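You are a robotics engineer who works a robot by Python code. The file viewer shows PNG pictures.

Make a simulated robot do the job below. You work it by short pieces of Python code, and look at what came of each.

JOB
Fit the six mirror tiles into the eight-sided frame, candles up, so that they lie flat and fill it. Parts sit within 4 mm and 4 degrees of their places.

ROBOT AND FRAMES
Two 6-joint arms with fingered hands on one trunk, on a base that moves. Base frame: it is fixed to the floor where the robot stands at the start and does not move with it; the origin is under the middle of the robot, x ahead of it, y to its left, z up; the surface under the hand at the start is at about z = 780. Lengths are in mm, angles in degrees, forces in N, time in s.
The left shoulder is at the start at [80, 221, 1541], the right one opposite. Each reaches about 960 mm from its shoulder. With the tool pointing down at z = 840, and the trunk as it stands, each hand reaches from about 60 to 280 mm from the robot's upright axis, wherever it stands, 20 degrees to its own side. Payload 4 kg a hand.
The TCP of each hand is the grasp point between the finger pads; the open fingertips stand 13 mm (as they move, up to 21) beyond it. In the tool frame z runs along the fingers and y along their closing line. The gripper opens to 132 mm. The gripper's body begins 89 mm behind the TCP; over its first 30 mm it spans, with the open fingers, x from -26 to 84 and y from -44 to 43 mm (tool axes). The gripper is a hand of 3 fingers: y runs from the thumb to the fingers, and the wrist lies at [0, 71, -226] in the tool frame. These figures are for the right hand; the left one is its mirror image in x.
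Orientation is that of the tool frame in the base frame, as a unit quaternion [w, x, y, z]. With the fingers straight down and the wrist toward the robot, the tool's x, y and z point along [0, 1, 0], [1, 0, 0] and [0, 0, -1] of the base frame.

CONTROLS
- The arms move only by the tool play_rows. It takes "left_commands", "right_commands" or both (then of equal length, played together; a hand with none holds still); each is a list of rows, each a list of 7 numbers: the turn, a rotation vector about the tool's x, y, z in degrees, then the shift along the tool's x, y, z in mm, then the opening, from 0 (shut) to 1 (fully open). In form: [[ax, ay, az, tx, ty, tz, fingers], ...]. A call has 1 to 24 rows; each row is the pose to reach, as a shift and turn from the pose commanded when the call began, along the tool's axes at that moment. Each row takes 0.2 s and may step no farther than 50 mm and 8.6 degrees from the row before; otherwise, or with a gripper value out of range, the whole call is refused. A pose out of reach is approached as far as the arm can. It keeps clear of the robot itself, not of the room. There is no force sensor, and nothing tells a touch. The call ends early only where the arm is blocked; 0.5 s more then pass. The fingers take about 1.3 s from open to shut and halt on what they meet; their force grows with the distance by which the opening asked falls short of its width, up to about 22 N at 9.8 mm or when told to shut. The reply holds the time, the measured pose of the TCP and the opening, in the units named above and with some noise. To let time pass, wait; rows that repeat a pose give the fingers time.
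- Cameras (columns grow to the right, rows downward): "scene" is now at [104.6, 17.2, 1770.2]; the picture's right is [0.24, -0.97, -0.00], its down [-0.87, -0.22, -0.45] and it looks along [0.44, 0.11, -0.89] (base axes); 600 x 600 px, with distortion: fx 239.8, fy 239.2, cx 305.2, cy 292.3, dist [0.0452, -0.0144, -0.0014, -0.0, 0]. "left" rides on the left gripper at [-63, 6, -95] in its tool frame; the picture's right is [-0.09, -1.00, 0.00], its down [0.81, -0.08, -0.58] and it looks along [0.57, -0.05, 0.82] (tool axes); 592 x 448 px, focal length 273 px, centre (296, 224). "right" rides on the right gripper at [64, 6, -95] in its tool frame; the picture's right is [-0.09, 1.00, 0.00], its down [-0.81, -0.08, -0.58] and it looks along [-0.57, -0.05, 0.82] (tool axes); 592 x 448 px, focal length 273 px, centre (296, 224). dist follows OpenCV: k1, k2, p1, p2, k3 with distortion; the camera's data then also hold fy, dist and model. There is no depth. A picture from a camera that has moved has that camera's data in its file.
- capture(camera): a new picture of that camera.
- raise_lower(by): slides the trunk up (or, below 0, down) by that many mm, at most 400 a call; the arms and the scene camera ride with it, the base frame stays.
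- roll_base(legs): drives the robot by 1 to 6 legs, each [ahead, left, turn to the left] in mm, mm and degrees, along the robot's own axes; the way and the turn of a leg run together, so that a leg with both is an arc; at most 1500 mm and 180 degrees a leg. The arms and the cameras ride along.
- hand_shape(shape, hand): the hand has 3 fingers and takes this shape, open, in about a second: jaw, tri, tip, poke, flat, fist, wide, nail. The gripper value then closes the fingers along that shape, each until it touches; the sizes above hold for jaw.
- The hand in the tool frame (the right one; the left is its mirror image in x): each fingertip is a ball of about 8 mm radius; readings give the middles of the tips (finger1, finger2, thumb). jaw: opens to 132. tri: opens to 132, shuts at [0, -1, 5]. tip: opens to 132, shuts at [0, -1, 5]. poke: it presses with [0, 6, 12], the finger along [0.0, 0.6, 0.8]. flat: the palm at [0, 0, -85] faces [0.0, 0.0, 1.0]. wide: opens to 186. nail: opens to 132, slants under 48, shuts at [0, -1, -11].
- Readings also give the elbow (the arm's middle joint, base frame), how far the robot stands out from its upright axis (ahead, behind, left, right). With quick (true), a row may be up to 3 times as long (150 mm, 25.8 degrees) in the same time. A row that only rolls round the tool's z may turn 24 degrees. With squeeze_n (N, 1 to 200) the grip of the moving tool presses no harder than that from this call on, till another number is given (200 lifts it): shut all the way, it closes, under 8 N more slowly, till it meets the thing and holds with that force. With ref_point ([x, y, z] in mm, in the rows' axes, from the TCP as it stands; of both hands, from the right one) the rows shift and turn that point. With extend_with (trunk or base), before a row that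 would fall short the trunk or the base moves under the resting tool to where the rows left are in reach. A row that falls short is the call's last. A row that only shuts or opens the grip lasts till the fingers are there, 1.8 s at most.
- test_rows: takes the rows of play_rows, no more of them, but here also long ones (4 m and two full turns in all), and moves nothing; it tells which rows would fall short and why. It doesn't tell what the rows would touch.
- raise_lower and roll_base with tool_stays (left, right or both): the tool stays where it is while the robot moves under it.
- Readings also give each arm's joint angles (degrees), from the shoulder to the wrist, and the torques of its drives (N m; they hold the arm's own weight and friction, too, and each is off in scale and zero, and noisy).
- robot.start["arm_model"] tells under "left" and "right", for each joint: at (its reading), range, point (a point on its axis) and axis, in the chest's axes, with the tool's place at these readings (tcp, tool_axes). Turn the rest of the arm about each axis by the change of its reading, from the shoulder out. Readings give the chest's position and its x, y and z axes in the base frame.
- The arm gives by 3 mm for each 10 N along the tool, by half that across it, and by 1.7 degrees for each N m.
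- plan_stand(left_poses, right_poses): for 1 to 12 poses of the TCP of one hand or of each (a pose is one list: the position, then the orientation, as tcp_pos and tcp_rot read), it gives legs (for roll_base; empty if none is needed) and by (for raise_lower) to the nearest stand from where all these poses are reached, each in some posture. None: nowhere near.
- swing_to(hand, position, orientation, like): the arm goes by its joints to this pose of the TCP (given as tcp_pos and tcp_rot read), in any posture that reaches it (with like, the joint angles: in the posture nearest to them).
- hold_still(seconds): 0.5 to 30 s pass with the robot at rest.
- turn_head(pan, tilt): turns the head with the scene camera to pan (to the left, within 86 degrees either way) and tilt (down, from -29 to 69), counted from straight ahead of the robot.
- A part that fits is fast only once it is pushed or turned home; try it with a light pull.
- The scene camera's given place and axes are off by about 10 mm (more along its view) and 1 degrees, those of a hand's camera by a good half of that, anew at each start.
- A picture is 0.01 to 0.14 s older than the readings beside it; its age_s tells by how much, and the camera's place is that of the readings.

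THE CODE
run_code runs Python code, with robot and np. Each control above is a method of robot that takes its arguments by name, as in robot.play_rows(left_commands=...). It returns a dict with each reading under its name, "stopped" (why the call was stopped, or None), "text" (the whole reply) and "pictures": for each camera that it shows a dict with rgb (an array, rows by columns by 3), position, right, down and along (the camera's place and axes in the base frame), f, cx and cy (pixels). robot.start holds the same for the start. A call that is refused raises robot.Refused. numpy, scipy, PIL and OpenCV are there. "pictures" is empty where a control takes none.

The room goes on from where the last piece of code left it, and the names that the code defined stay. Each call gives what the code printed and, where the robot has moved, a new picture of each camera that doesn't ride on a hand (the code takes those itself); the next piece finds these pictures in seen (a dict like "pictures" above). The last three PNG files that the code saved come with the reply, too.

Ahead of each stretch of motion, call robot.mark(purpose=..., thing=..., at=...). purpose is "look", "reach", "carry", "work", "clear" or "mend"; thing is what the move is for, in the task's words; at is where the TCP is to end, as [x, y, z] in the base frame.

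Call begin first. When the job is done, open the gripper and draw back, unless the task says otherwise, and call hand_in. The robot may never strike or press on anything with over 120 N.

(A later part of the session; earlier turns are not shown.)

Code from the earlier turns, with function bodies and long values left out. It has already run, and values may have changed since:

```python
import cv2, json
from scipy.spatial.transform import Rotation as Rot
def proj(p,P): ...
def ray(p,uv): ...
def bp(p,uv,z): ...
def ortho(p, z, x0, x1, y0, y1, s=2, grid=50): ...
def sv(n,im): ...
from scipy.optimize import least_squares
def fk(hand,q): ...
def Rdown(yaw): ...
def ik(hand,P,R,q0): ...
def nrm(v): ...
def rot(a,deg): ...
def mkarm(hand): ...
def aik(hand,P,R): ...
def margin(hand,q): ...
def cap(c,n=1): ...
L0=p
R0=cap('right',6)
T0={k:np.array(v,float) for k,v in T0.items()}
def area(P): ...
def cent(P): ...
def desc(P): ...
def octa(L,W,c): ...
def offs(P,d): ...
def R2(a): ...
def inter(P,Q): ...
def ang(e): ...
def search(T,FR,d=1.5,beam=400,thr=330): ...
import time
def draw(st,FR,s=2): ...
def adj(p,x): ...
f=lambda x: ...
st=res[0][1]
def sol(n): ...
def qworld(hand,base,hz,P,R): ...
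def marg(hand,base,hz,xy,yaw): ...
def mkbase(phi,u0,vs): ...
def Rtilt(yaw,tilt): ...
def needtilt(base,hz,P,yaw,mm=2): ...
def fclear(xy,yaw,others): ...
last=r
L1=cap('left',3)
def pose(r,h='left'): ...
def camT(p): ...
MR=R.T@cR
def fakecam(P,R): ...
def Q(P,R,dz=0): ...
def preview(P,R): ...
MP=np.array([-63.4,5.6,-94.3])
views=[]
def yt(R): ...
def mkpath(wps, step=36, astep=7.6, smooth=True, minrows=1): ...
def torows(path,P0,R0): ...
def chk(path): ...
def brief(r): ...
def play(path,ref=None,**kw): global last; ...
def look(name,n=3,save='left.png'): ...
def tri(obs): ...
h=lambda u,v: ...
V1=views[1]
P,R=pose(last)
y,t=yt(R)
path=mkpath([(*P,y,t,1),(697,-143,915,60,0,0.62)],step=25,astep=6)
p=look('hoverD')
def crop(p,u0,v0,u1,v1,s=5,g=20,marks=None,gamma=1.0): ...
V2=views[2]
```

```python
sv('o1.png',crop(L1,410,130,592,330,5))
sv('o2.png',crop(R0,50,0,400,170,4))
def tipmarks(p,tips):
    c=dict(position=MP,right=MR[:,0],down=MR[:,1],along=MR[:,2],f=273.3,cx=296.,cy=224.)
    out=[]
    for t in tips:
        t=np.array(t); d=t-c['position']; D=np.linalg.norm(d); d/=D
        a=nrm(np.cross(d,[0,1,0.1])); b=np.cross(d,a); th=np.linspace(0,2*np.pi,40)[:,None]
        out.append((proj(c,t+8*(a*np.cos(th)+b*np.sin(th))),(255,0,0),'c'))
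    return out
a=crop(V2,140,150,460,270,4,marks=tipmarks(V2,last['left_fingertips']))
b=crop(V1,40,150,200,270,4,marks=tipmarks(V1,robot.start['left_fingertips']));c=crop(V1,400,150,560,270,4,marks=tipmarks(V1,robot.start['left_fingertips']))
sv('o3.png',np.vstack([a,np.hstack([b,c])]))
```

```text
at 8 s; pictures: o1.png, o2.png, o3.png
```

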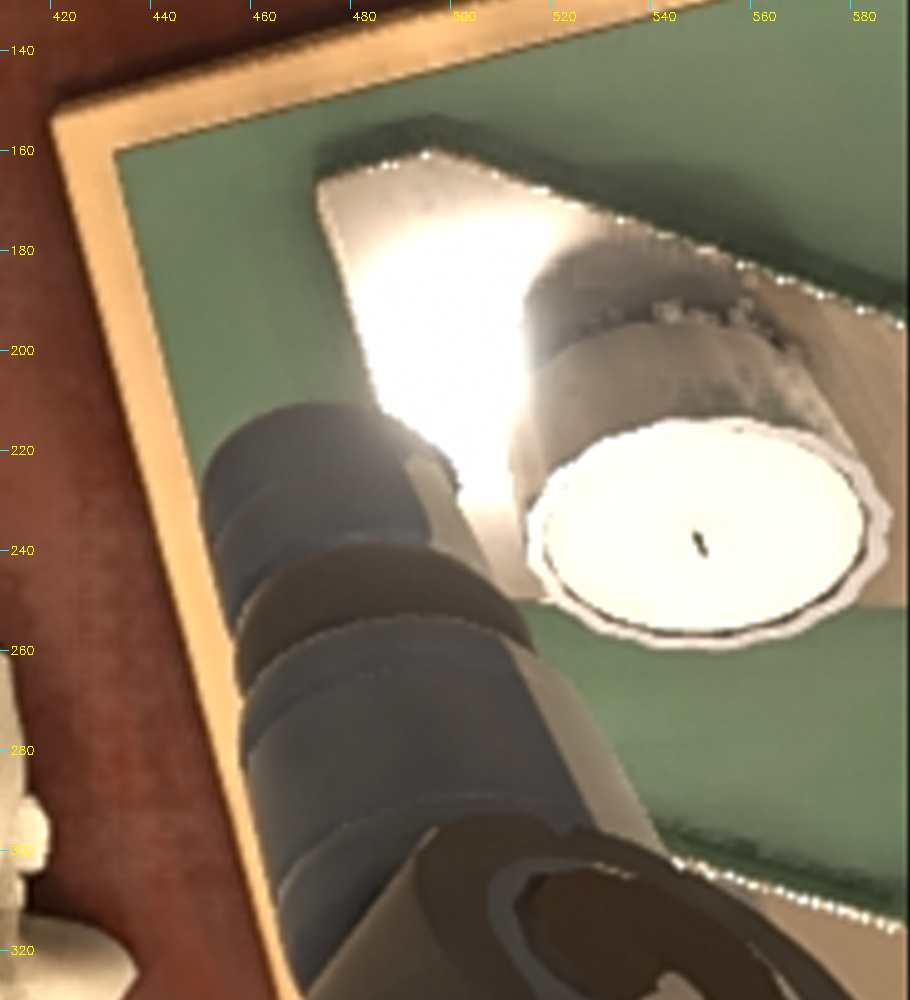

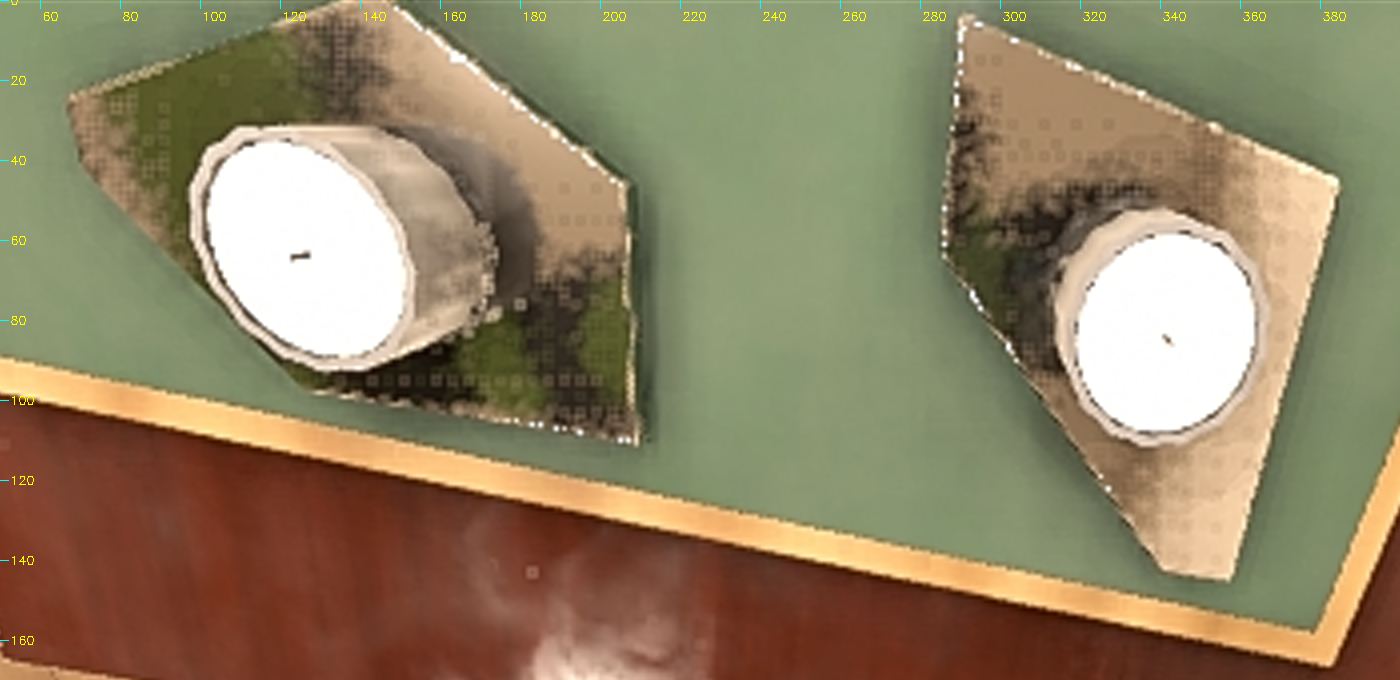

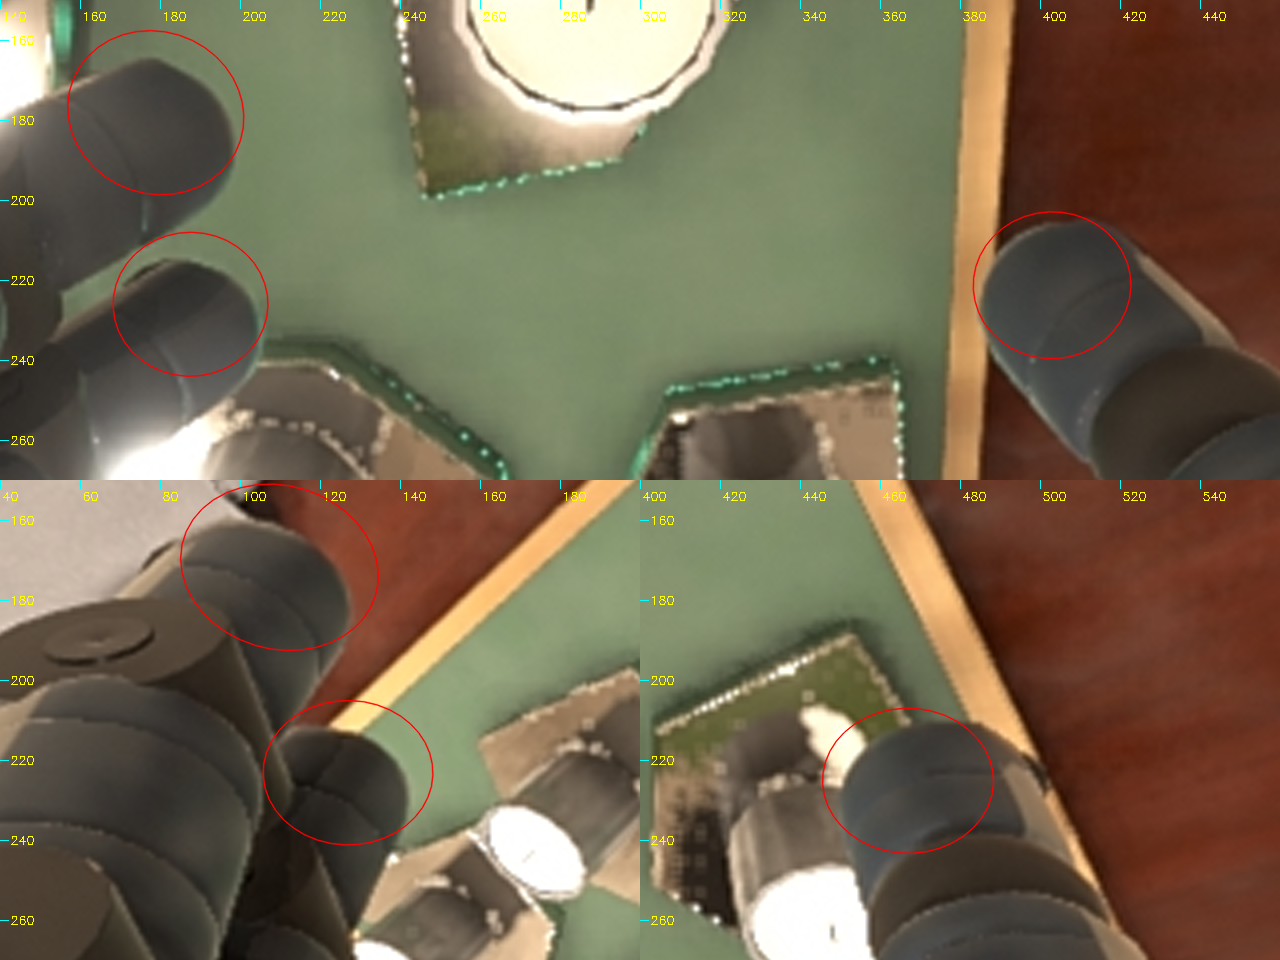

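```python
OBS={}
def add(v,u0,v0,s,**pts):
    for k,(a,b) in pts.items(): OBS.setdefault(v,{})[k]=np.array([u0+a/s,v0+b/s])
VW={'L0':L0,'R0':R0,'L1':L1,'V1':V1,'V2':V2}
add('V2',210,30,6,D0=(118,307),D4=(968,108),D3=(978,308),D2=(510,963),D1=(214,1019),Dw=(465,707))
add('V2',160,220,6,E4=(368,123),E3=(632,316),E2=(633,479),F0=(885,203),F5=(1225,148),F4=(1243,480),F1=(783,425),Ew=(238,484),Fw=(1057,592))
add('V2',0,50,4,C4=(395,57),C3=(622,128),C0=(27,346),B3=(73,537),o6=(677,1150),i6=(627,1143),o5=(598,1242),i5=(567,1219),Cw=(258,446))
add('V1',190,30,4.5,D4=(853,42),D3=(906,123),D2=(810,600),D1=(668,693),D0=(495,364),C3=(333,461),C4=(210,481),C0=(90,739),C1=(370,827),C2=(414,790),E0=(414,931),E4=(652,866),E3=(834,942),E2=(885,1055),F0=(962,822),F5=(1184,712),F1=(959,996),Dw=(685,460),Cw=(199,734),Ew=(626,1070),Fw=(1161,1042))
add('V1',120,185,6,B4=(468,71),B3=(597,208),B2=(494,431),B0=(236,182),A5=(226,315),A4=(352,462),A3=(327,568),A2=(274,569),i0=(750,464),i7=(960,529),i6=(1172,768),i5=(1145,885),i4=(724,979),i3=(574,926),i2=(385,752),i1=(362,647),o0=(740,419),o7=(986,490),o6=(1230,772),o5=(1186,915),o1=(321,624),o2=(346,750),Bw=(322,344),Aw=(110,538))
add('L0',260,0,4,B0=(167,75),B1=(293,291),B2=(523,237),A5=(189,313),A4=(350,440),A3=(348,655),A2=(305,695),A1=(40,654),A0=(33,625),o1=(358,739),i1=(408,745),o2=(415,938),i2=(454,920),o3=(724,1148),i3=(737,1110),Aw=(136,588))
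add('L1',410,130,5,D4=(316,183),D3=(436,150),Dw=(696,533))
add('R0',50,0,4,F2=(66,97),F3=(80,160),F4=(303,391),F5=(640,446),F0=(629,183),D1=(960,11),D2=(942,260),D3=(1163,571),D4=(1231,581),D0=(1340,180),Dw=(1163,335),Fw=(310,255))
def camcor(p,he,dv=None):
    # he: correction in camera frame (3 mm, 3 deg); dv: world correction
    c,Rc=camT(p); c=c+Rc@he[:3]; Rc=Rc@Rot.from_rotvec(np.radians(he[3:])).as_matrix()
    if dv is not None: c=c+dv[:3]; Rc=Rot.from_rotvec(np.radians(dv[3:])).as_matrix()@Rc
    q=dict(p); q.update(position=c,right=Rc[:,0],down=Rc[:,1],along=Rc[:,2]); return q
class Pk:
    def __init__(s): s.i={}; s.x=[]; s.sig=[]
    def add(s,n,v,sig=1e4):
        v=np.atleast_1d(np.array(v,float)); s.i[n]=(len(s.x),v.shape); s.x+=list(v.ravel()); s.sig+=list(np.broadcast_to(sig,v.shape).ravel())
    def get(s,x): return {n:x[a:a+int(np.prod(sh))].reshape(sh) for n,(a,sh) in s.i.items()}
def framepts(d):
    f=d['fr']; I=octa(f[3],f[4],f[5]); O=offs(I,f[6]); R=R2(f[2])
    return I@R.T+f[:2],O@R.T+f[:2]
def ba1():
    pk=Pk(); pk.add('he',np.zeros(6),[4,4,4,.5,.5,.5])
    for v in VW: pk.add(v,np.zeros(6),{'L0':[4,4,1,.1,.1,.4],'R0':[6,6,4,.5,.5,.6]}.get(v,[.6,.6,.6,.08,.08,.08]))
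    for k in T0: pk.add(k,T0[k],30); pk.add(k+'w',cent(T0[k]),30)
    pk.add('z',[803,808,848],30); pk.add('fr',[629,236,-16.7,270,180,42,13],30)
    x0=np.array(pk.x); sg=np.array(pk.sig)
    def f(x,full=False):
        d=pk.get(x); I,O=framepts(d); out={}
        for v,ob in OBS.items():
            c=camcor(VW[v],d['he']*(v!='R0'),d[v]); X=[]
            for n in ob:
                if n[0]=='i': X.append([*I[int(n[1])],d['z'][1]])
                elif n[0]=='o': X.append([*O[int(n[1])],d['z'][1]])
                elif n[1]=='w': X.append([*d[n],d['z'][2]])
                else: X.append([*d[n[0]][int(n[1])],d['z'][0]])
            out[v]=proj(c,X)-np.array(list(ob.values()))
        if full: return out
        return np.r_[np.concatenate([o.ravel() for o in out.values()])/0.5,(x-x0)/sg]
    s=least_squares(f,x0,loss='soft_l1',f_scale=2); d=pk.get(s.x); sd=pk.get(np.sqrt(np.diag(np.linalg.inv(s.jac.T@s.jac))))
    for v,o in f(s.x,True).items(): print(v,'rms',np.sqrt((o**2).mean()).round(2),[(n,e.round(1).tolist()) for n,e in zip(OBS[v],o) if np.abs(e).max()>0.9],d[v].round(2).tolist())
    return d,sd
np.set_printoptions(precision=2)
d,sd=ba1()
for n in('he','z','fr'): print(n,d[n],sd[n])
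for k in T0: print(k,d[k+'w'],sd[k+'w'],cent(d[k]),round(area(d[k])),desc(d[k]))
```

```text
V2 rms 0.27 [] [0.01, 0.1, 0.02, -0.04, -0.04, -0.02]
V1 rms 0.37 [('D3', [0.2, 1.0]), ('E4', [-1.0, -0.5]), ('A2', [1.2, 0.3]), ('i0', [1.0, -0.1])] [-0.12, -0.04, -0.01, 0.06, 0.03, 0.01]
L0 rms 0.26 [] [-2.63, -0.59, -0.19, -0.0, -0.0, 0.02]
L1 rms 0.17 [] [0.07, -0.16, -0.06, -0.02, -0.01, 0.0]
R0 rms 0.5 [('D2', [-0.4, -2.0])] [9.55, 7.66, 7.69, 0.14, -0.14, -0.44]
he [ 0.03 -3.13  5.72 -0.31 -0.33  0.71] [1.38 2.29 2.12 0.14 0.24 0.23]
z [802.21 805.22 840.51] [3.5  3.73 3.39]
fr [633.34 233.18 -17.75 268.01 175.95  39.85  13.9 ] [2.55 3.35 0.3  2.04 1.58 0.45 0.34]
A [817.78 257.16] [3.04 3.4 ] [817.55 256.57] 7061 <136.7> 9.7 <100.2> 91.8 <133.5> 19.2 <133.6> 56.5 <125.3> 54.0 <90.6> 107.0
B [790.02 130.11] [2.4  2.85] [788.97 130.29] 7457 <110.1> 56.2 <115.8> 54.6 <102.5> 93.3 <112.5> 43.6 <99.2> 91.2
C [754.89  -9.77] [1.59 1.81] [754.61 -10.28] 6726 <68.1> 91.1 <123.4> 20.6 <125.2> 93.5 <88.3> 34.6 <135.0> 97.6
D [ 703.18 -139.71] [0.93 1.12] [ 703.   -139.83] 6530 <101.0> 89.8 <77.8> 43.4 <135.0> 95.2 <135.6> 18.4 <90.6> 92.0
E [609.89  -4.59] [1.57 1.87] [608.78  -5.71] 7095 <65.4> 81.1 <120.7> 84.8 <84.8> 42.7 <134.7> 56.2 <134.4> 79.4
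F [ 531.95 -107.67] [1.56 1.36] [ 532.23 -107.81] 7362 <119.9> 55.8 <129.2> 76.1 <115.1> 11.5 <133.6> 57.4 <133.6> 81.8 <88.6> 55.4
at 8 s; pictures: none, as the robot has not moved
```

```python
MP=np.array([-63.45,5.55,-94.55])
Ms=[pose(robot.start)[1].T@camT(L0)[1]]+[v['tcp'][1].T@camT(v)[1] for v in views]
MR=Rot.from_matrix(np.array(Ms)).mean().as_matrix(); print(MR.round(4).tolist())
def toolpose(p):
    c,Rc=camT(p); R=Rot.from_matrix(Rc@MR.T).as_matrix(); return c-R@MP,R
def cur():
    P,R=toolpose(views[-1]); return P,R
def wp0(op):
    P,R=cur(); y,t=yt(R); return (*P,y,t,op)
print(wp0(0.62))
def grasp_xy(c,yaw): return np.array(c)-1.3*Rdown(yaw)[:2,1]
g=grasp_xy([703.1,-139.8],60)
path=mkpath([wp0(0.62),(*g,875,60,0,0.55),(*g,830,60,0,0.52)],step=18); chk(path)
robot.mark(purpose='reach',thing='first mirror tile, by its candle',at=[*map(float,g),830])
r=play(path,cur()); p=look('preD'); print(wp0(0))
```

```text
[[-0.0927, 0.8137, 0.5738], [-0.9957, -0.0761, -0.053], [0.0006, -0.5763, 0.8173]]
(np.float64(696.9914234103533), np.float64(-142.85300243878604), np.float64(914.2200528127391), np.float64(60.23949489220209), np.float64(0.12782685496916363), 0.62)
[ 698.27 -142.4   905.01   60.18    0.1     0.6 ] [ 14.  19.  65.  40. -82.  91.] 33
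[ 700.6  -141.58  888.26   60.08    0.04    0.57] [ 14.  20.  61.  41. -80.  88.] 35
[ 702.45 -140.93  871.48   60.      0.      0.55] [ 14.  22.  56.  41. -77.  86.] 38
[ 702.45 -140.93  854.55   60.      0.      0.54] [ 14.  23.  51.  42. -75.  83.] 37
[ 702.45 -140.93  837.62   60.      0.      0.53] [ 14.  25.  45.  43. -71.  80.] 31
[ 702.45 -140.93  830.     60.      0.      0.52] [ 14.  26.  42.  43. -70.  79.] 28
stopped None t 10.0 tcp [ 702.3 -140.9  829.8] yaw,tilt [60.2   0.11] z [0.0005, 0.0019, -1.0] w 68.1 q [13.8, 24.2, 0.0, 45.1, 42.6, -70.8, 80.0] chest [114.0, 117.3, 1540.1] tips [[-12.4, 42.4, 5.1], [12.4, 42.6, 4.9], [0.0, -43.5, 4.1]]
view 3 preD mount [-62.71   6.5  -94.62]
(np.float64(702.2937235946958), np.float64(-139.65633877713947), np.float64(829.7851833029126), np.float64(60.054638132182845), np.float64(0.08554950960770753), 0)
at 10 s; pictures: scene, left.png
```

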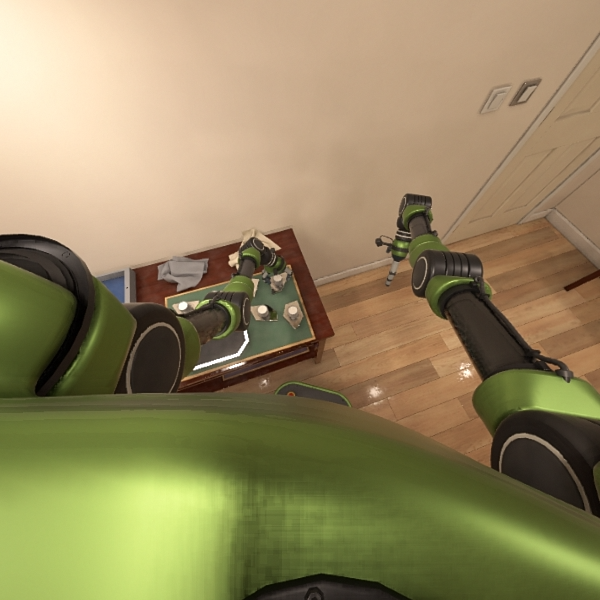

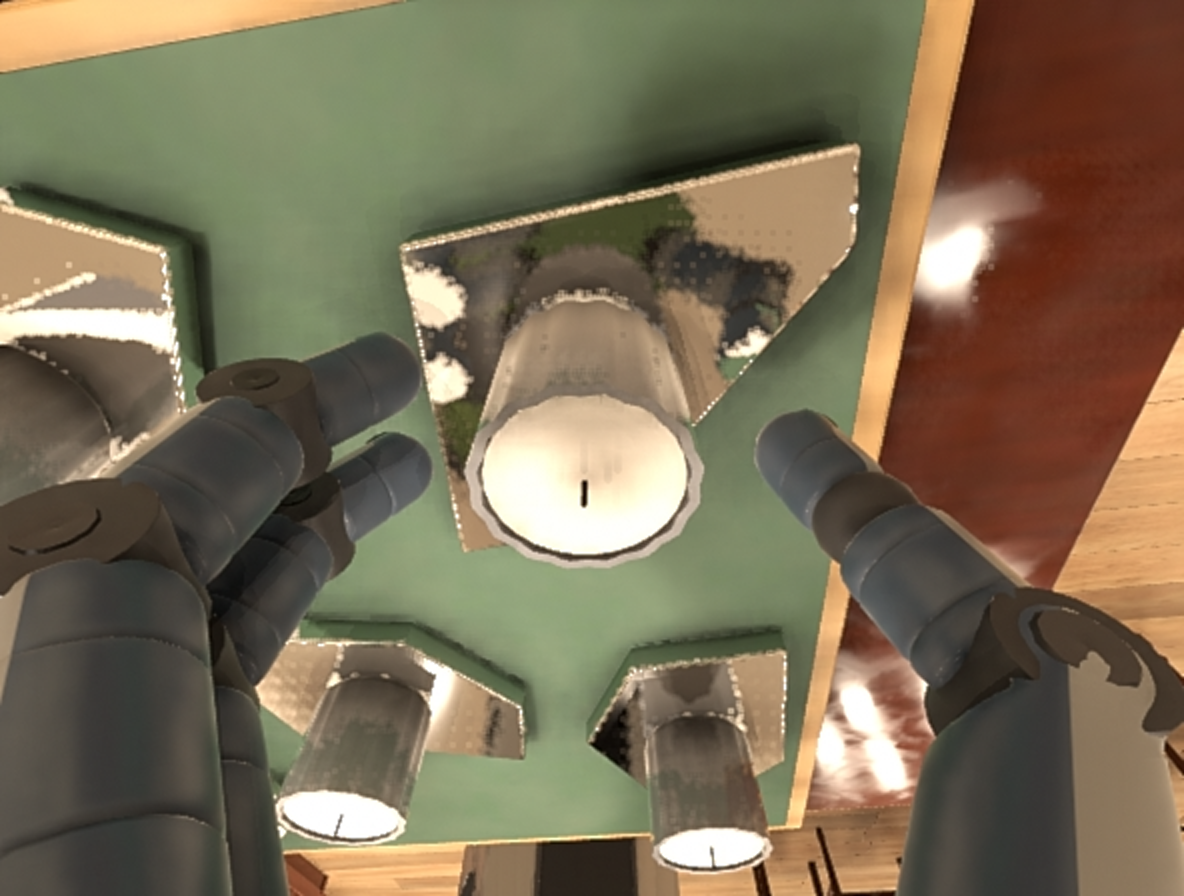

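```python
V3=views[3]
def grip(op,n=1,**kw):
    global last
    r=robot.play_rows(left_commands=[[0,0,0,0,0,0,op]]*n,**kw); last=r; brief(r); return r
r=grip(0,squeeze_n=18); p=look('gripD')
sv('o1.png',crop(V3,190,60,440,300,5))
sv('o2.png',crop(p,190,60,440,300,5))
```

```text
stopped None t 11.8 tcp [ 702.3 -140.8  829.6] yaw,tilt [60.2   0.14] z [0.0024, 0.0014, -1.0] w 33.9 q [13.8, 24.1, 0.0, 45.1, 42.5, -70.7, 80.0] chest [114.0, 117.3, 1540.1] tips [[-12.3, 26.8, 5.1], [11.5, 25.1, 4.7], [-0.1, -24.8, 3.6]]
view 4 gripD mount [-62.85   6.42 -94.6 ]
at 12 s; pictures: scene, left.png, o1.png, o2.png
```

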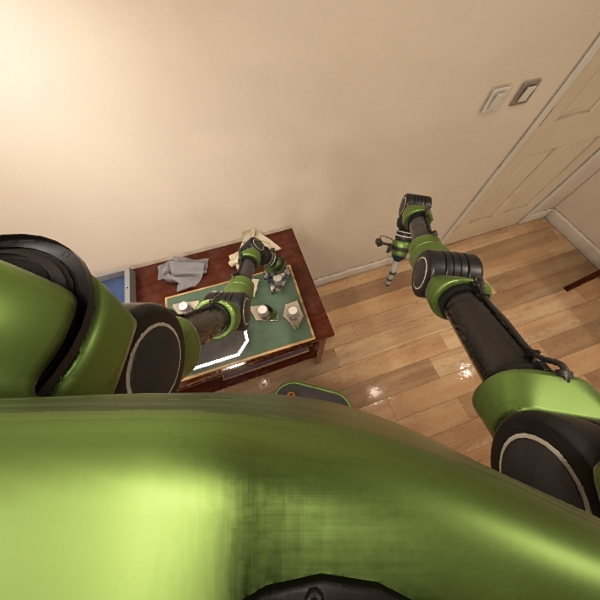

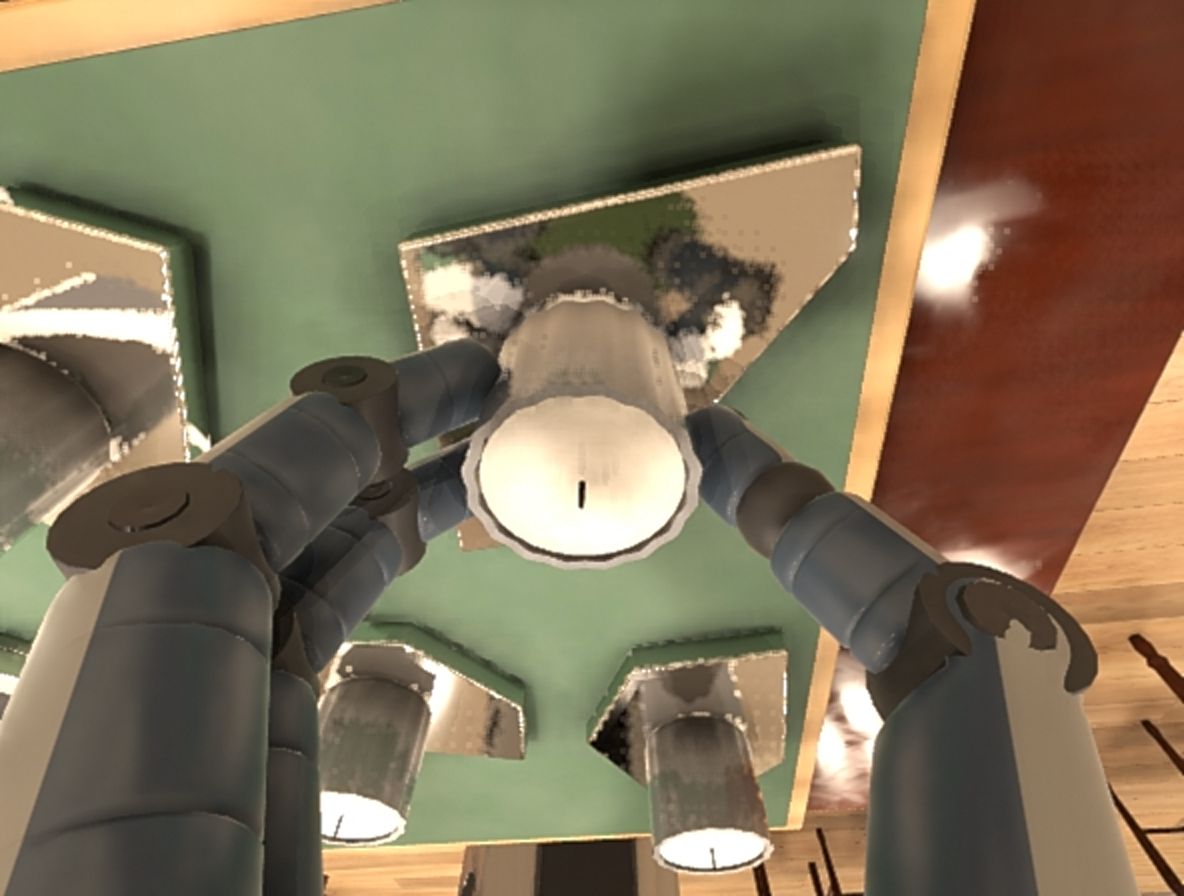

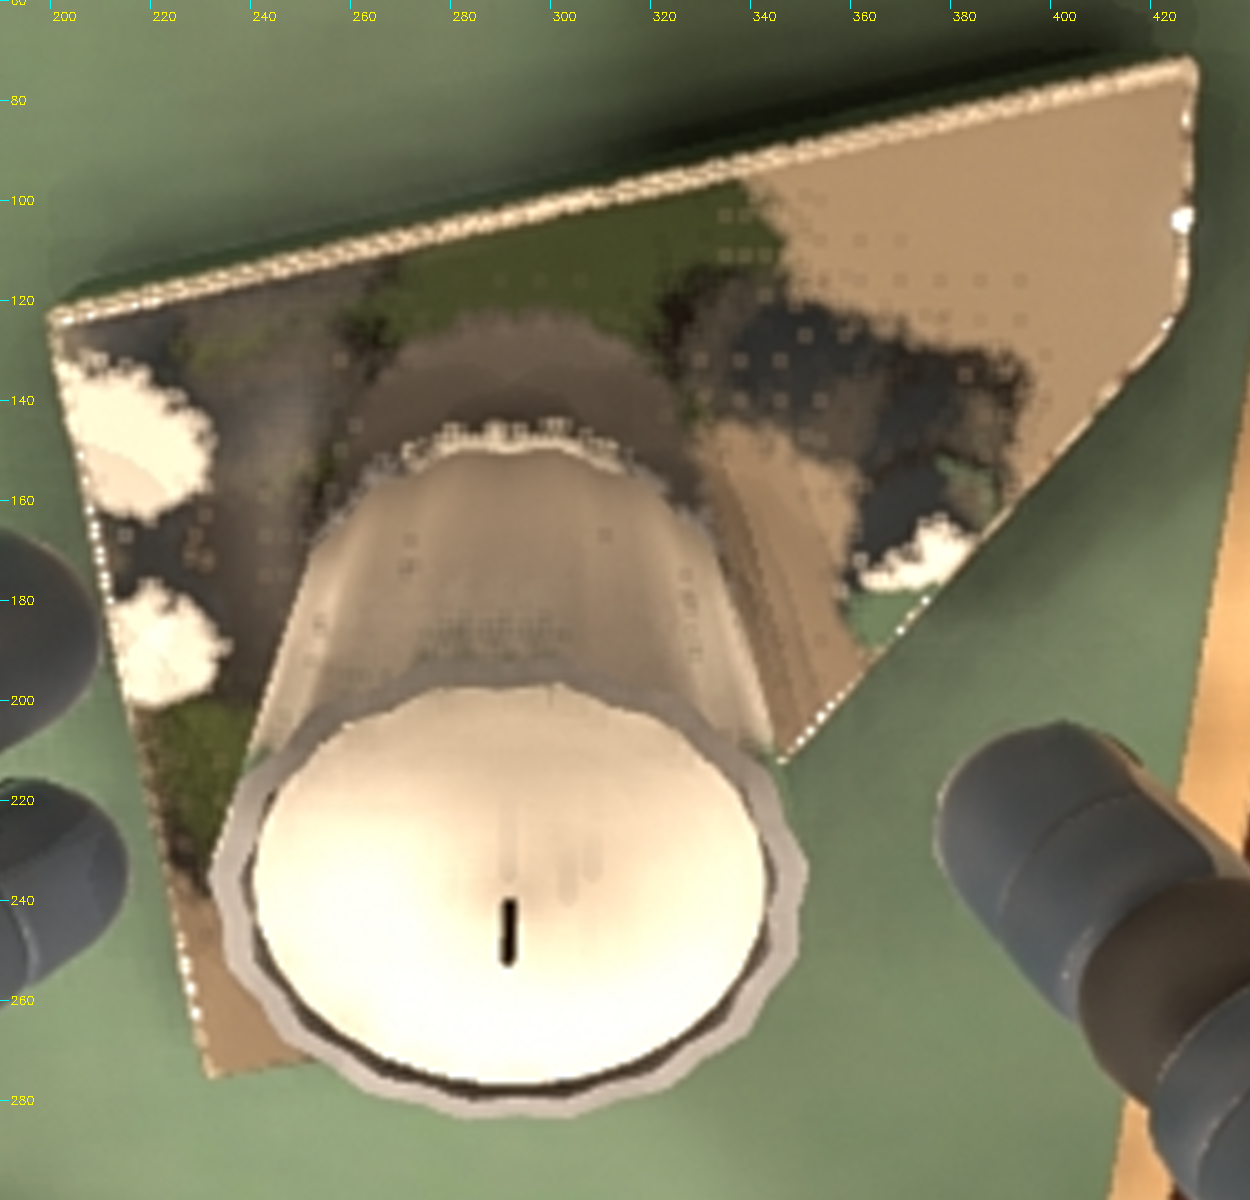

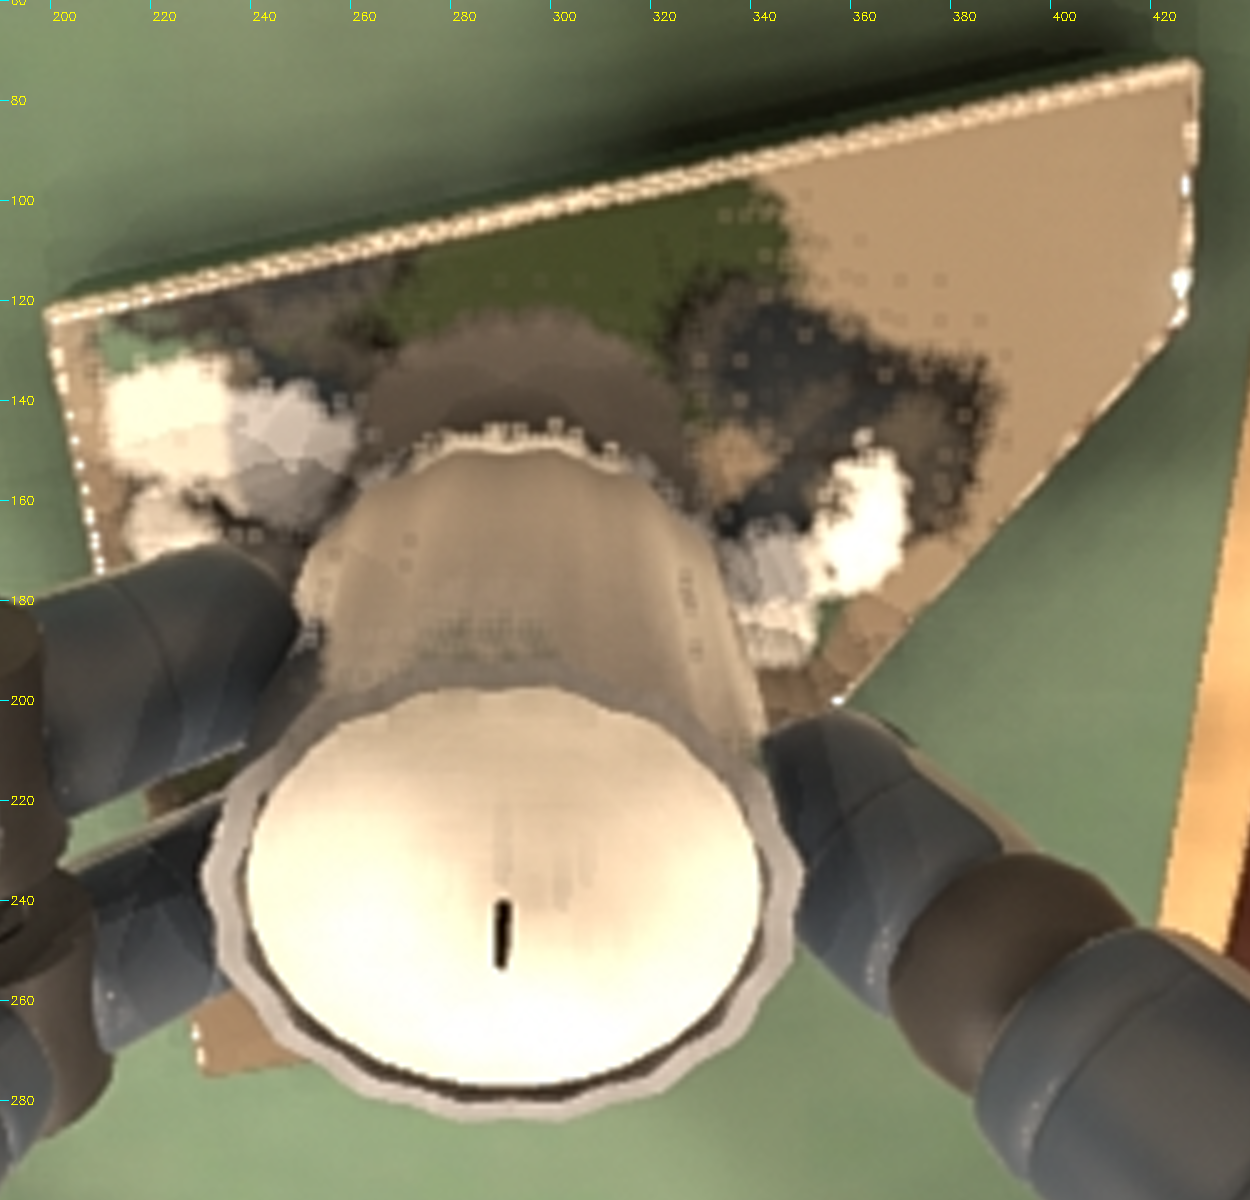

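```python
V4=views[4]
sv('o1.png',crop(V3,120,295,420,445,4.5))
sv('o2.png',crop(V3,0,80,130,220,6))
```

```text
at 12 s; pictures: o1.png, o2.png
```

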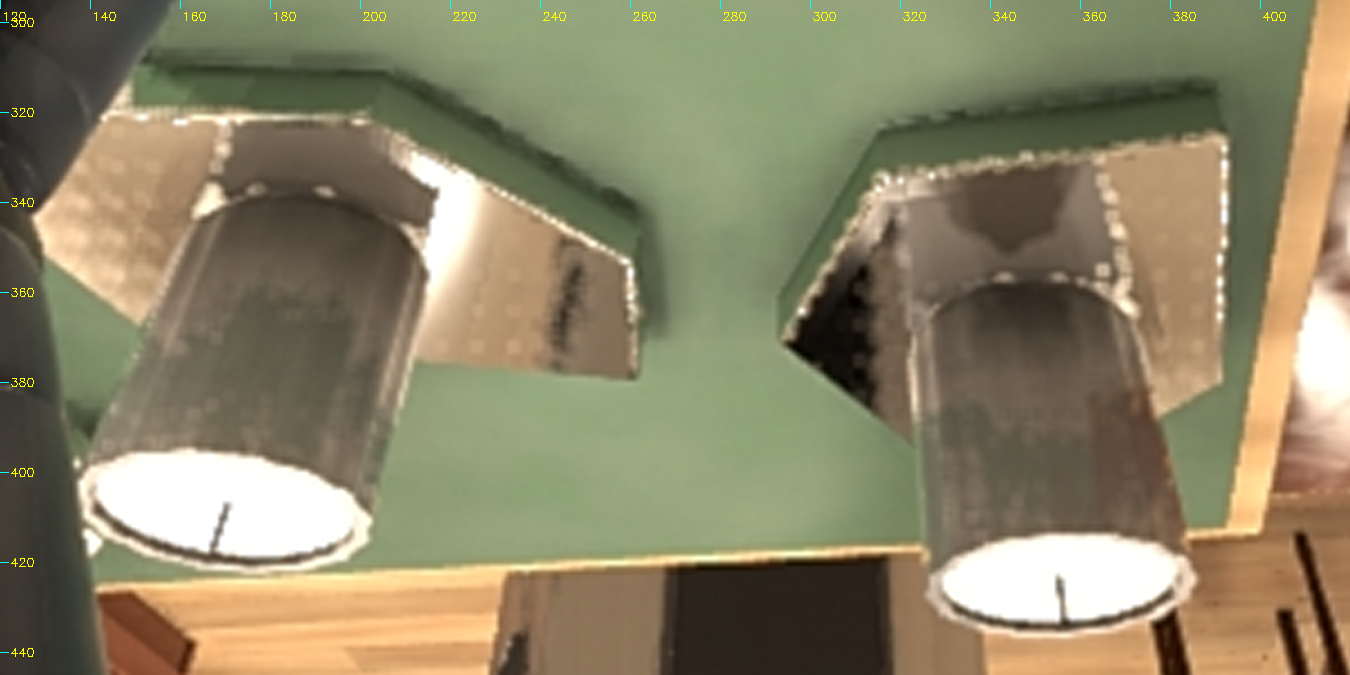

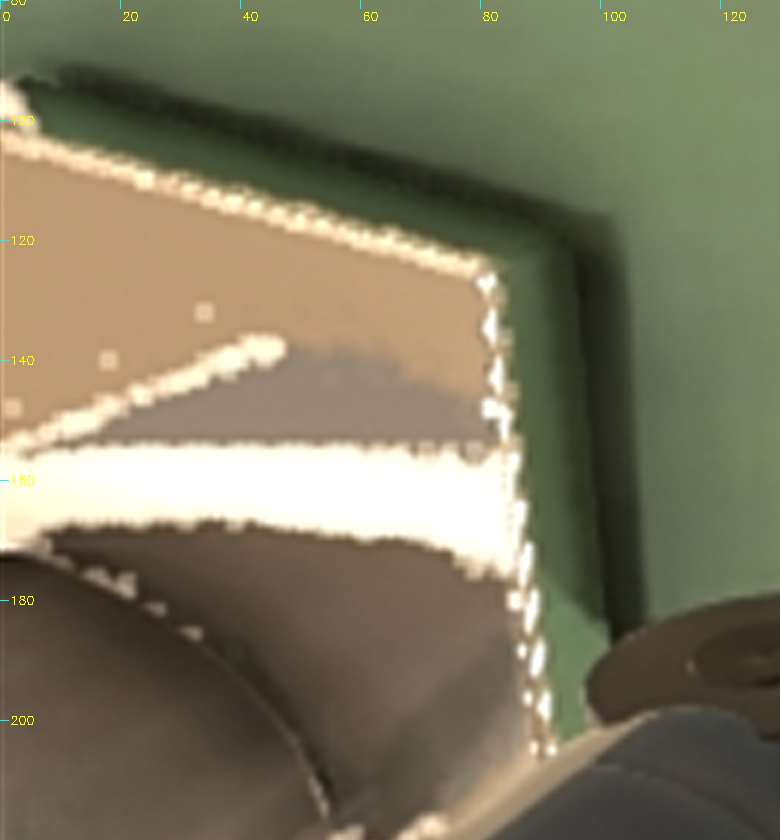

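```python
VW['V3']=V3
add('V3',190,60,5,D0=(45,314),D4=(1198,55),D3=(1188,317),D1=(209,1079),Dw=(510,899))
add('V3',120,295,4.5,E4=(372,116),E3=(632,259),E2=(639,380),Ew=(227,502),F0=(874,175),F5=(1228,129),F4=(1222,383),F1=(781,342),Fw=(1059,575),E4b=(385,72),E3b=(640,215),F0b=(880,130),F5b=(1215,87))
add('V3',0,80,6,C3=(497,261),C3b=(572,235))
ADJ=[('D',0,'A',1),('D',4,'C',2),('C',0,'B',2),('C',1,'A',2),('B',0,'F',0),('B',1,'A',3),('B',4,'E',1),('A',4,'F',5),('F',1,'E',0)]
FADJ=[('D',1,5),('D',2,6),('D',3,7),('C',3,7),('C',4,0),('B',3,0),('A',0,5),('A',5,4),('F',2,2),('F',3,3),('F',4,4),('E',2,0),('E',3,1),('E',4,2)]
def edge(P,i): return P[i],P[(i+1)%len(P)]
def outd(e,X): # distance of X outside of CCW edge e
    t=nrm(e[1]-e[0]); return (X-e[0])@np.array([t[1],-t[0]])
def gaps(PP,I):
    gt=[];gf=[]
    for a,i,b,j in ADJ:
        ea,eb=edge(PP[a],i),edge(PP[b],j); gt.append([outd(ea,eb[0]),outd(ea,eb[1])])
    for a,i,j in FADJ:
        ea,ef=edge(PP[a],i),edge(I,j); gf.append([-outd(ef,ea[0]),-outd(ef,ea[1])])
    return np.array(gt),np.array(gf)
# tile shape: vertices about the candle, in the orientation of its nominal place in frame axes
# states: name -> 6 pose (x,y,yaw,dz,tiltx,tilty)
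S1=sol(1)
SH={k:(d[k]-d[k+'w'])@R2(st[k][0]).T for k in T0}
STATE={k+':0':np.array([*d[k+'w'],-st[k][0],0,0,0]) for k in T0}
SSIG={k+':0':[30,30,10,.01,.01,.01] for k in T0}
NOM={k:st[k][1]*0.93 for k in T0}
VS={v:{k:k+':0' for k in T0} for v in VW}   # which state each view sees
VSIG={'L0':[4,4,1,.1,.1,.4],'R0':[8,8,6,.5,.5,.6]}
G=dict(he=d['he'],z=np.array([802,805,38.5,7,799]),fr=d['fr'],gap=np.array([3,2.]))
def tilepts(dd,k,s,loc):
    x=dd[s]; R=Rot.from_rotvec(np.radians([x[4],x[5],0])).as_matrix()@rot([0,0,1],x[2])
    return np.asarray(loc)@R.T+[x[0],x[1],dd['z'][0]+x[3]]
def point(dd,v,n,I,O):
    z=dd['z']
    if n[0]=='i': return [*I[int(n[1])],z[4] if n.endswith('b') else z[1]]
    if n[0]=='o': return [*O[int(n[1])],z[1]]
    k=n[0]
    loc=[0,0,z[2]] if n[1]=='w' else [*dd[k][int(n[1])],-z[3] if n.endswith('b') else 0]
    return tilepts(dd,k,VS[v][k],loc)
USE_TCP=False
def vcam(v,dd):
    p=VW[v]
    if USE_TCP and 'tcp' in p:
        P,R=p['tcp']; q=dict(p); q.update(fakecam(P,R)); p=q
    return camcor(p,dd['he']*(v!='R0'),dd[v])
L0['tcp']=pose(robot.start)
VX={}
def ba(verbose=True):
    global DD,SD
    pk=Pk(); pri=[]
    def A(n,v,sig,mean=None): pk.add(n,v,sig); pri.extend(np.ravel(v if mean is None else mean))
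    A('he',G['he'],[4,4,4,.5,.5,.5],np.zeros(6))
    for v in VW: A(v,VX.get(v,np.zeros(6)),VSIG.get(v,[.6,.6,.6,.08,.08,.08]),np.zeros(6))
    for k in T0: A(k,SH[k],30); A('n'+k,NOM[k],30)
    for s in STATE: A(s,STATE[s],SSIG[s])
    for n in('z','fr','gap'): A(n,G[n],30)
    x0=np.array(pk.x); sg=np.array(pk.sig); pri=np.array(pri)
    def f(x,full=False):
        dd=pk.get(x); I,O=framepts(dd); out={}
        for v,ob in OBS.items():
            out[v]=proj(vcam(v,dd),[point(dd,v,n,I,O) for n in ob])-np.array(list(ob.values()))
        gt,gf=gaps({k:dd[k]+dd['n'+k] for k in T0},octa(*dd['fr'][3:6]))
        if full: return out,gt,gf
        return np.r_[np.concatenate([o.ravel() for o in out.values()])/0.5,(x-pri)/sg,(gt-dd['gap'][0]).ravel()/0.3,(gf-dd['gap'][1]).ravel()/0.3]
    s=least_squares(f,x0,loss='soft_l1',f_scale=2,x_scale='jac',max_nfev=25); dd=pk.get(s.x); sd=pk.get(np.sqrt(np.diag(np.linalg.inv(s.jac.T@s.jac))))
    out,gt,gf=f(s.x,True)
    if verbose:
        for v,o in out.items(): print(v,'rms',np.sqrt((o**2).mean()).round(2),[(n,e.round(1).tolist()) for n,e in zip(OBS[v],o) if np.abs(e).max()>1.0],dd[v].round(2).tolist())
        for n in('he','z','fr','gap'): print(n,dd[n],sd[n])
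        print('cost',s.cost,'gap rms',gt.std().round(2),gf.std().round(2))
    for k in T0: SH[k]=dd[k].copy(); NOM[k]=dd['n'+k].copy()
    for n in G: G[n]=dd[n].copy()
    for v in VW: VX[v]=dd[v].copy()
    for s_ in STATE: STATE[s_]=np.where(np.array(SSIG[s_])>0.9,dd[s_],STATE[s_])
    DD,SD=dd,sd
t=time.time(); USE_TCP=True; ba(); USE_TCP=False; ba(); print(time.time()-t)
for k in T0: print(k,DD[k+':0'][:3],NOM[k],cent(SH[k]),desc(SH[k]))
```

```text
V2 rms 0.31 [] [-0.02, 0.14, 0.89, -0.05, -0.04, 0.0]
V1 rms 0.4 [('D3', [0.4, 1.2]), ('A2', [1.0, 0.2]), ('i0', [1.2, -0.1])] [0.29, -0.26, -0.41, 0.09, 0.01, 0.04]
L0 rms 0.32 [('A2', [-1.1, -0.1])] [-0.67, 3.28, -0.99, -0.01, 0.01, 0.02]
L1 rms 0.34 [] [-0.01, -0.1, 0.04, -0.01, -0.0, 0.01]
R0 rms 0.53 [('D2', [-0.6, -2.1])] [8.22, 8.03, 9.35, 0.18, -0.42, -0.38]
V3 rms 0.41 [('F0', [1.6, 0.1])] [-0.28, 0.11, -0.13, -0.01, -0.01, -0.05]
he [ 0.32 -1.87  3.65 -0.1  -0.54  0.64] [1.17 2.28 2.06 0.1  0.19 0.23]
z [802.85 806.34  38.94   8.49 799.  ] [ 3.07  3.23  0.37  0.24 30.  ]
fr [634.31 235.35 -17.74 270.52 175.88  39.84  13.94] [2.48 2.72 0.29 1.61 1.22 0.36 0.33]
gap [2.37 0.23] [0.64 0.61]
cost 74.49848306987494 gap rms 0.07 0.12
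V2 rms 0.3 [] [-0.02, 0.54, -0.23, -0.06, -0.06, -0.04]
V1 rms 0.39 [('D3', [0.5, 1.2]), ('A2', [1.1, 0.1]), ('i0', [1.2, -0.1])] [-0.11, 0.16, -0.09, 0.1, 0.03, -0.0]
L0 rms 0.32 [('A2', [-1.1, 0.0])] [-1.5, 1.41, -0.3, 0.0, 0.01, 0.05]
L1 rms 0.35 [] [0.01, -0.13, 0.09, -0.01, -0.01, 0.0]
R0 rms 0.52 [('D2', [-0.6, -2.0])] [8.19, 7.75, 8.54, 0.21, -0.38, -0.4]
V3 rms 0.42 [('D3', [-0.4, -1.0]), ('F0', [1.6, 0.1])] [0.11, -0.68, 0.26, -0.0, -0.01, 0.04]
he [ 0.97 -1.69  4.58 -0.18 -0.54  0.61] [1.19 2.29 2.08 0.1  0.2  0.23]
z [803.2  807.06  38.77   8.48 799.  ] [ 3.08  3.23  0.37  0.23 30.  ]
fr [634.07 233.72 -17.71 269.44 175.08  39.68  13.87] [2.48 2.65 0.29 1.56 1.2  0.35 0.33]
gap [2.36 0.18] [0.64 0.61]
cost 71.80185896615173 gap rms 0.07 0.12
22.602951288223267
A [ 818.35  259.13 -205.71] [-51.78 -37.85] [-0.25  0.42] <135.0> 10.0 <102.0> 91.2 <134.4> 19.7 <132.9> 56.7 <124.3> 54.3 <91.4> 106.6
B [ 790.41  131.24 -107.64] [29.1  21.45] [-0.37 -0.93] <109.7> 56.6 <116.2> 54.2 <102.8> 93.6 <112.9> 44.1 <98.4> 92.2
C [ 754.85   -9.17 -357.52] [ 52.46 -55.15] [ 0.02 -0.42] <67.2> 91.8 <124.5> 20.8 <124.6> 92.9 <88.6> 34.9 <135.1> 98.3
D [ 702.96 -139.39  -57.64] [  -8.46 -104.3 ] [ 0.06 -0.12] <100.9> 90.0 <78.0> 43.4 <135.1> 95.3 <135.1> 18.9 <91.0> 92.2
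E [ 609.9    -4.3  -117.58] [31.6  95.72] [0.28 0.32] <67.4> 74.5 <121.0> 91.9 <81.8> 42.7 <134.8> 55.8 <134.9> 80.3
F [ 532.36 -107.33 -284.91] [-51.04  68.49] [ 0.08 -0.19] <119.6> 55.9 <129.3> 75.6 <114.6> 11.9 <133.6> 56.8 <134.4> 81.4 <88.4> 55.4
at 12 s; pictures: none, as the robot has not moved
```

```python
CURS={k:k+':0' for k in T0}
def target(k):
    f=DD['fr']; return f[:2]+R2(f[2])@NOM[k],f[2]
def stateT(s):
    x=DD[s]; return np.array([x[0],x[1],DD['z'][0]+x[3]]),Rot.from_rotvec(np.radians([x[4],x[5],0])).as_matrix()@rot([0,0,1],x[2])
def inhand(s,p):
    P,R=toolpose(p); t,Rt_=stateT(s); return R.T@(t-P),R.T@Rt_
def clearance(path,k,ih):
    out=[]
    W=np.array(path); W=np.array([np.interp(np.linspace(0,len(W)-1,len(W)*3),np.arange(len(W)),W[:,j]) for j in range(6)]).T
    for w in W:
        R=Rtilt(w[3],-w[4]); V=(np.c_[SH[k],np.full(len(SH[k]),-8.5)]@ih[1].T+ih[0])@R.T+w[:3]
        m=999
        for j in T0:
            if j==k: continue
            c,_=stateT(CURS[j]); dxy=-cv2.pointPolygonTest(V[:,:2].astype(np.float32),(float(c[0]),float(c[1])),True)-20.5
            m=min(m,max(dxy,V[:,2].min()-(c[2]+45)))
        out.append((m,V[:,2].min()))
    out=np.array(out); print('min clearance to candles',out[:,0].min().round(1),'at',out[:,0].argmin()//3,'lowest z',out[::3,1].round(0))
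ih=inhand('D:0',V4); print(ih)
tc,ta=target('D'); yw=60.05+(ta-DD['D:0'][2]); g=tc-(Rdown(yw)@ih[0])[:2]; print(tc,yw,g)
path=mkpath([wp0(0),(701,-138,868,60,0,0),(682,-85,897,68,0,0),(612,90,897,94,0,0),(*g,872,yw,0,0),(*g,856,yw,0,0)],step=30,astep=6); chk(path); clearance(path,'D',ih)
robot.mark(purpose='carry',thing='first mirror tile',at=[*map(float,g),856])
r=play(path,cur()); p=look('overD'); print(wp0(0))
```

```text
(array([-0.47,  0.48, 26.47]), array([[-0.89, -0.46, -0.  ],
       [-0.46,  0.89,  0.  ],
       [ 0.  ,  0.  , -1.  ]]))
[594.27 136.94] 99.97696765923519 [593.9  136.39]
[ 701.76 -138.97  844.95   60.03    0.08    0.  ] [ 14.  24.  48.  42. -73.  82.] 34
[ 699.57 -134.02  870.18   60.6     0.      0.  ] [ 14.  20.  58.  41. -78.  86.] 37
[ 691.22 -110.72  882.93   64.12    0.      0.  ] [ 16.  15.  68.  41. -80.  90.] 35
[682.87 -87.42 895.68  67.63   0.     0.  ] [ 18.  10.  76.  40. -82.  94.] 33
[672.73 -61.84 897.    71.44   0.     0.  ] [ 20.   6.  82.  40. -82.  96.] 33
[662.39 -35.99 897.    75.28   0.     0.  ] [ 23.   2.  87.  40. -81.  98.] 34
[652.05 -10.14 897.    79.12   0.     0.  ] [ 25.  -2.  91.  40. -81.  99.] 34
[641.72  15.71 897.    82.96   0.     0.  ] [ 28.  -5.  95.  40. -81. 100.] 34
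[631.38  41.56 897.    86.8    0.     0.  ] [ 32.  -9.  98.  40. -80. 100.] 35
[621.04  67.41 897.    90.64   0.     0.  ] [ 36. -12. 101.  40. -80. 100.] 35
[610.86  92.92 895.42  94.38   0.     0.  ] [ 40. -15. 103.  40. -80.  99.] 35
[601.81 116.1  882.93  97.36   0.     0.  ] [ 44. -17. 103.  40. -79.  96.] 36
[593.9  136.39 868.53  99.98   0.     0.  ] [ 49. -18. 101.  41. -78.  93.] 37
[593.9  136.39 856.    99.98   0.     0.  ] [ 49. -18.  99.  41. -76.  92.] 39
min clearance to candles 13.0 at 3 lowest z [810. 834. 847. 859. 862. 862. 862. 862. 862. 862. 861. 855. 842. 829.]
stopped None t 15.2 tcp [595.4 132.8 857. ] yaw,tilt [99.64 -0.44] z [-0.0033, -0.0083, -1.0] w 33.6 q [49.0, -18.0, 0.0, 99.3, 41.0, -77.2, 91.7] chest [112.7, 119.5, 1539.9] tips [[-12.6, 28.8, 4.7], [12.2, 21.4, 3.7], [-0.2, -22.4, 3.2]]
view 5 overD mount [-62.7    6.71 -93.95]
(np.float64(594.640266010119), np.float64(133.9924136457483), np.float64(856.2442936769887), np.float64(99.71596277045865), np.float64(-0.3000822306921666), 0)
at 15 s; pictures: scene, left.png
```

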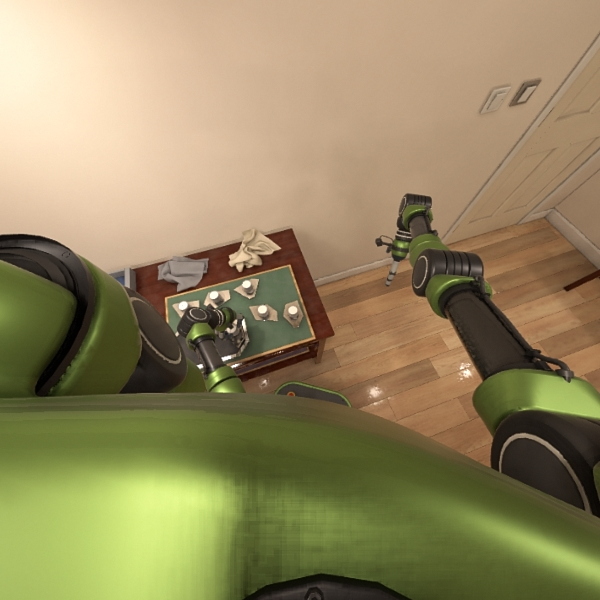

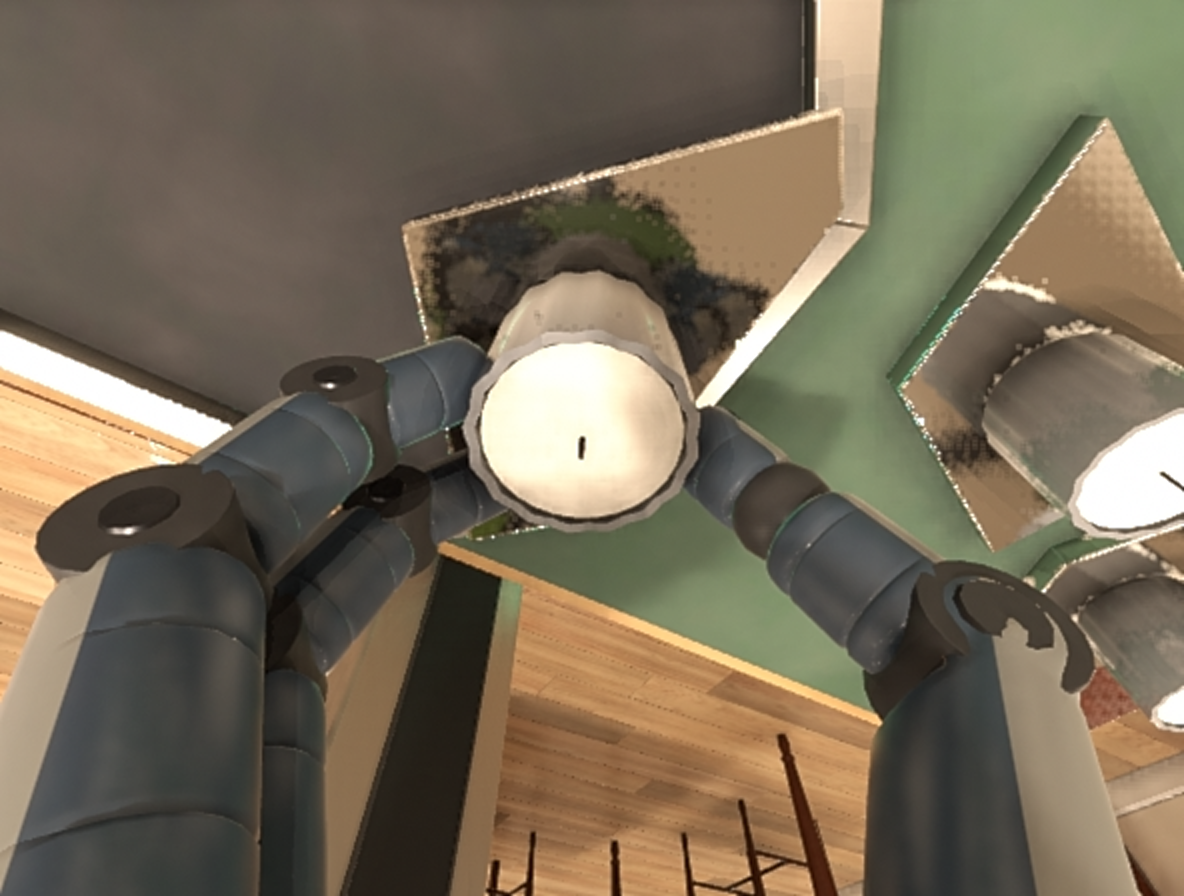

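```python
V5=views[5]
sv('o1.png',crop(V5,190,40,450,290,4.5))
sv('o2.png',crop(V5,380,0,592,300,4))
sv('o3.png',crop(V5,0,130,200,280,5))
```

```text
at 15 s; pictures: o1.png, o2.png, o3.png
```

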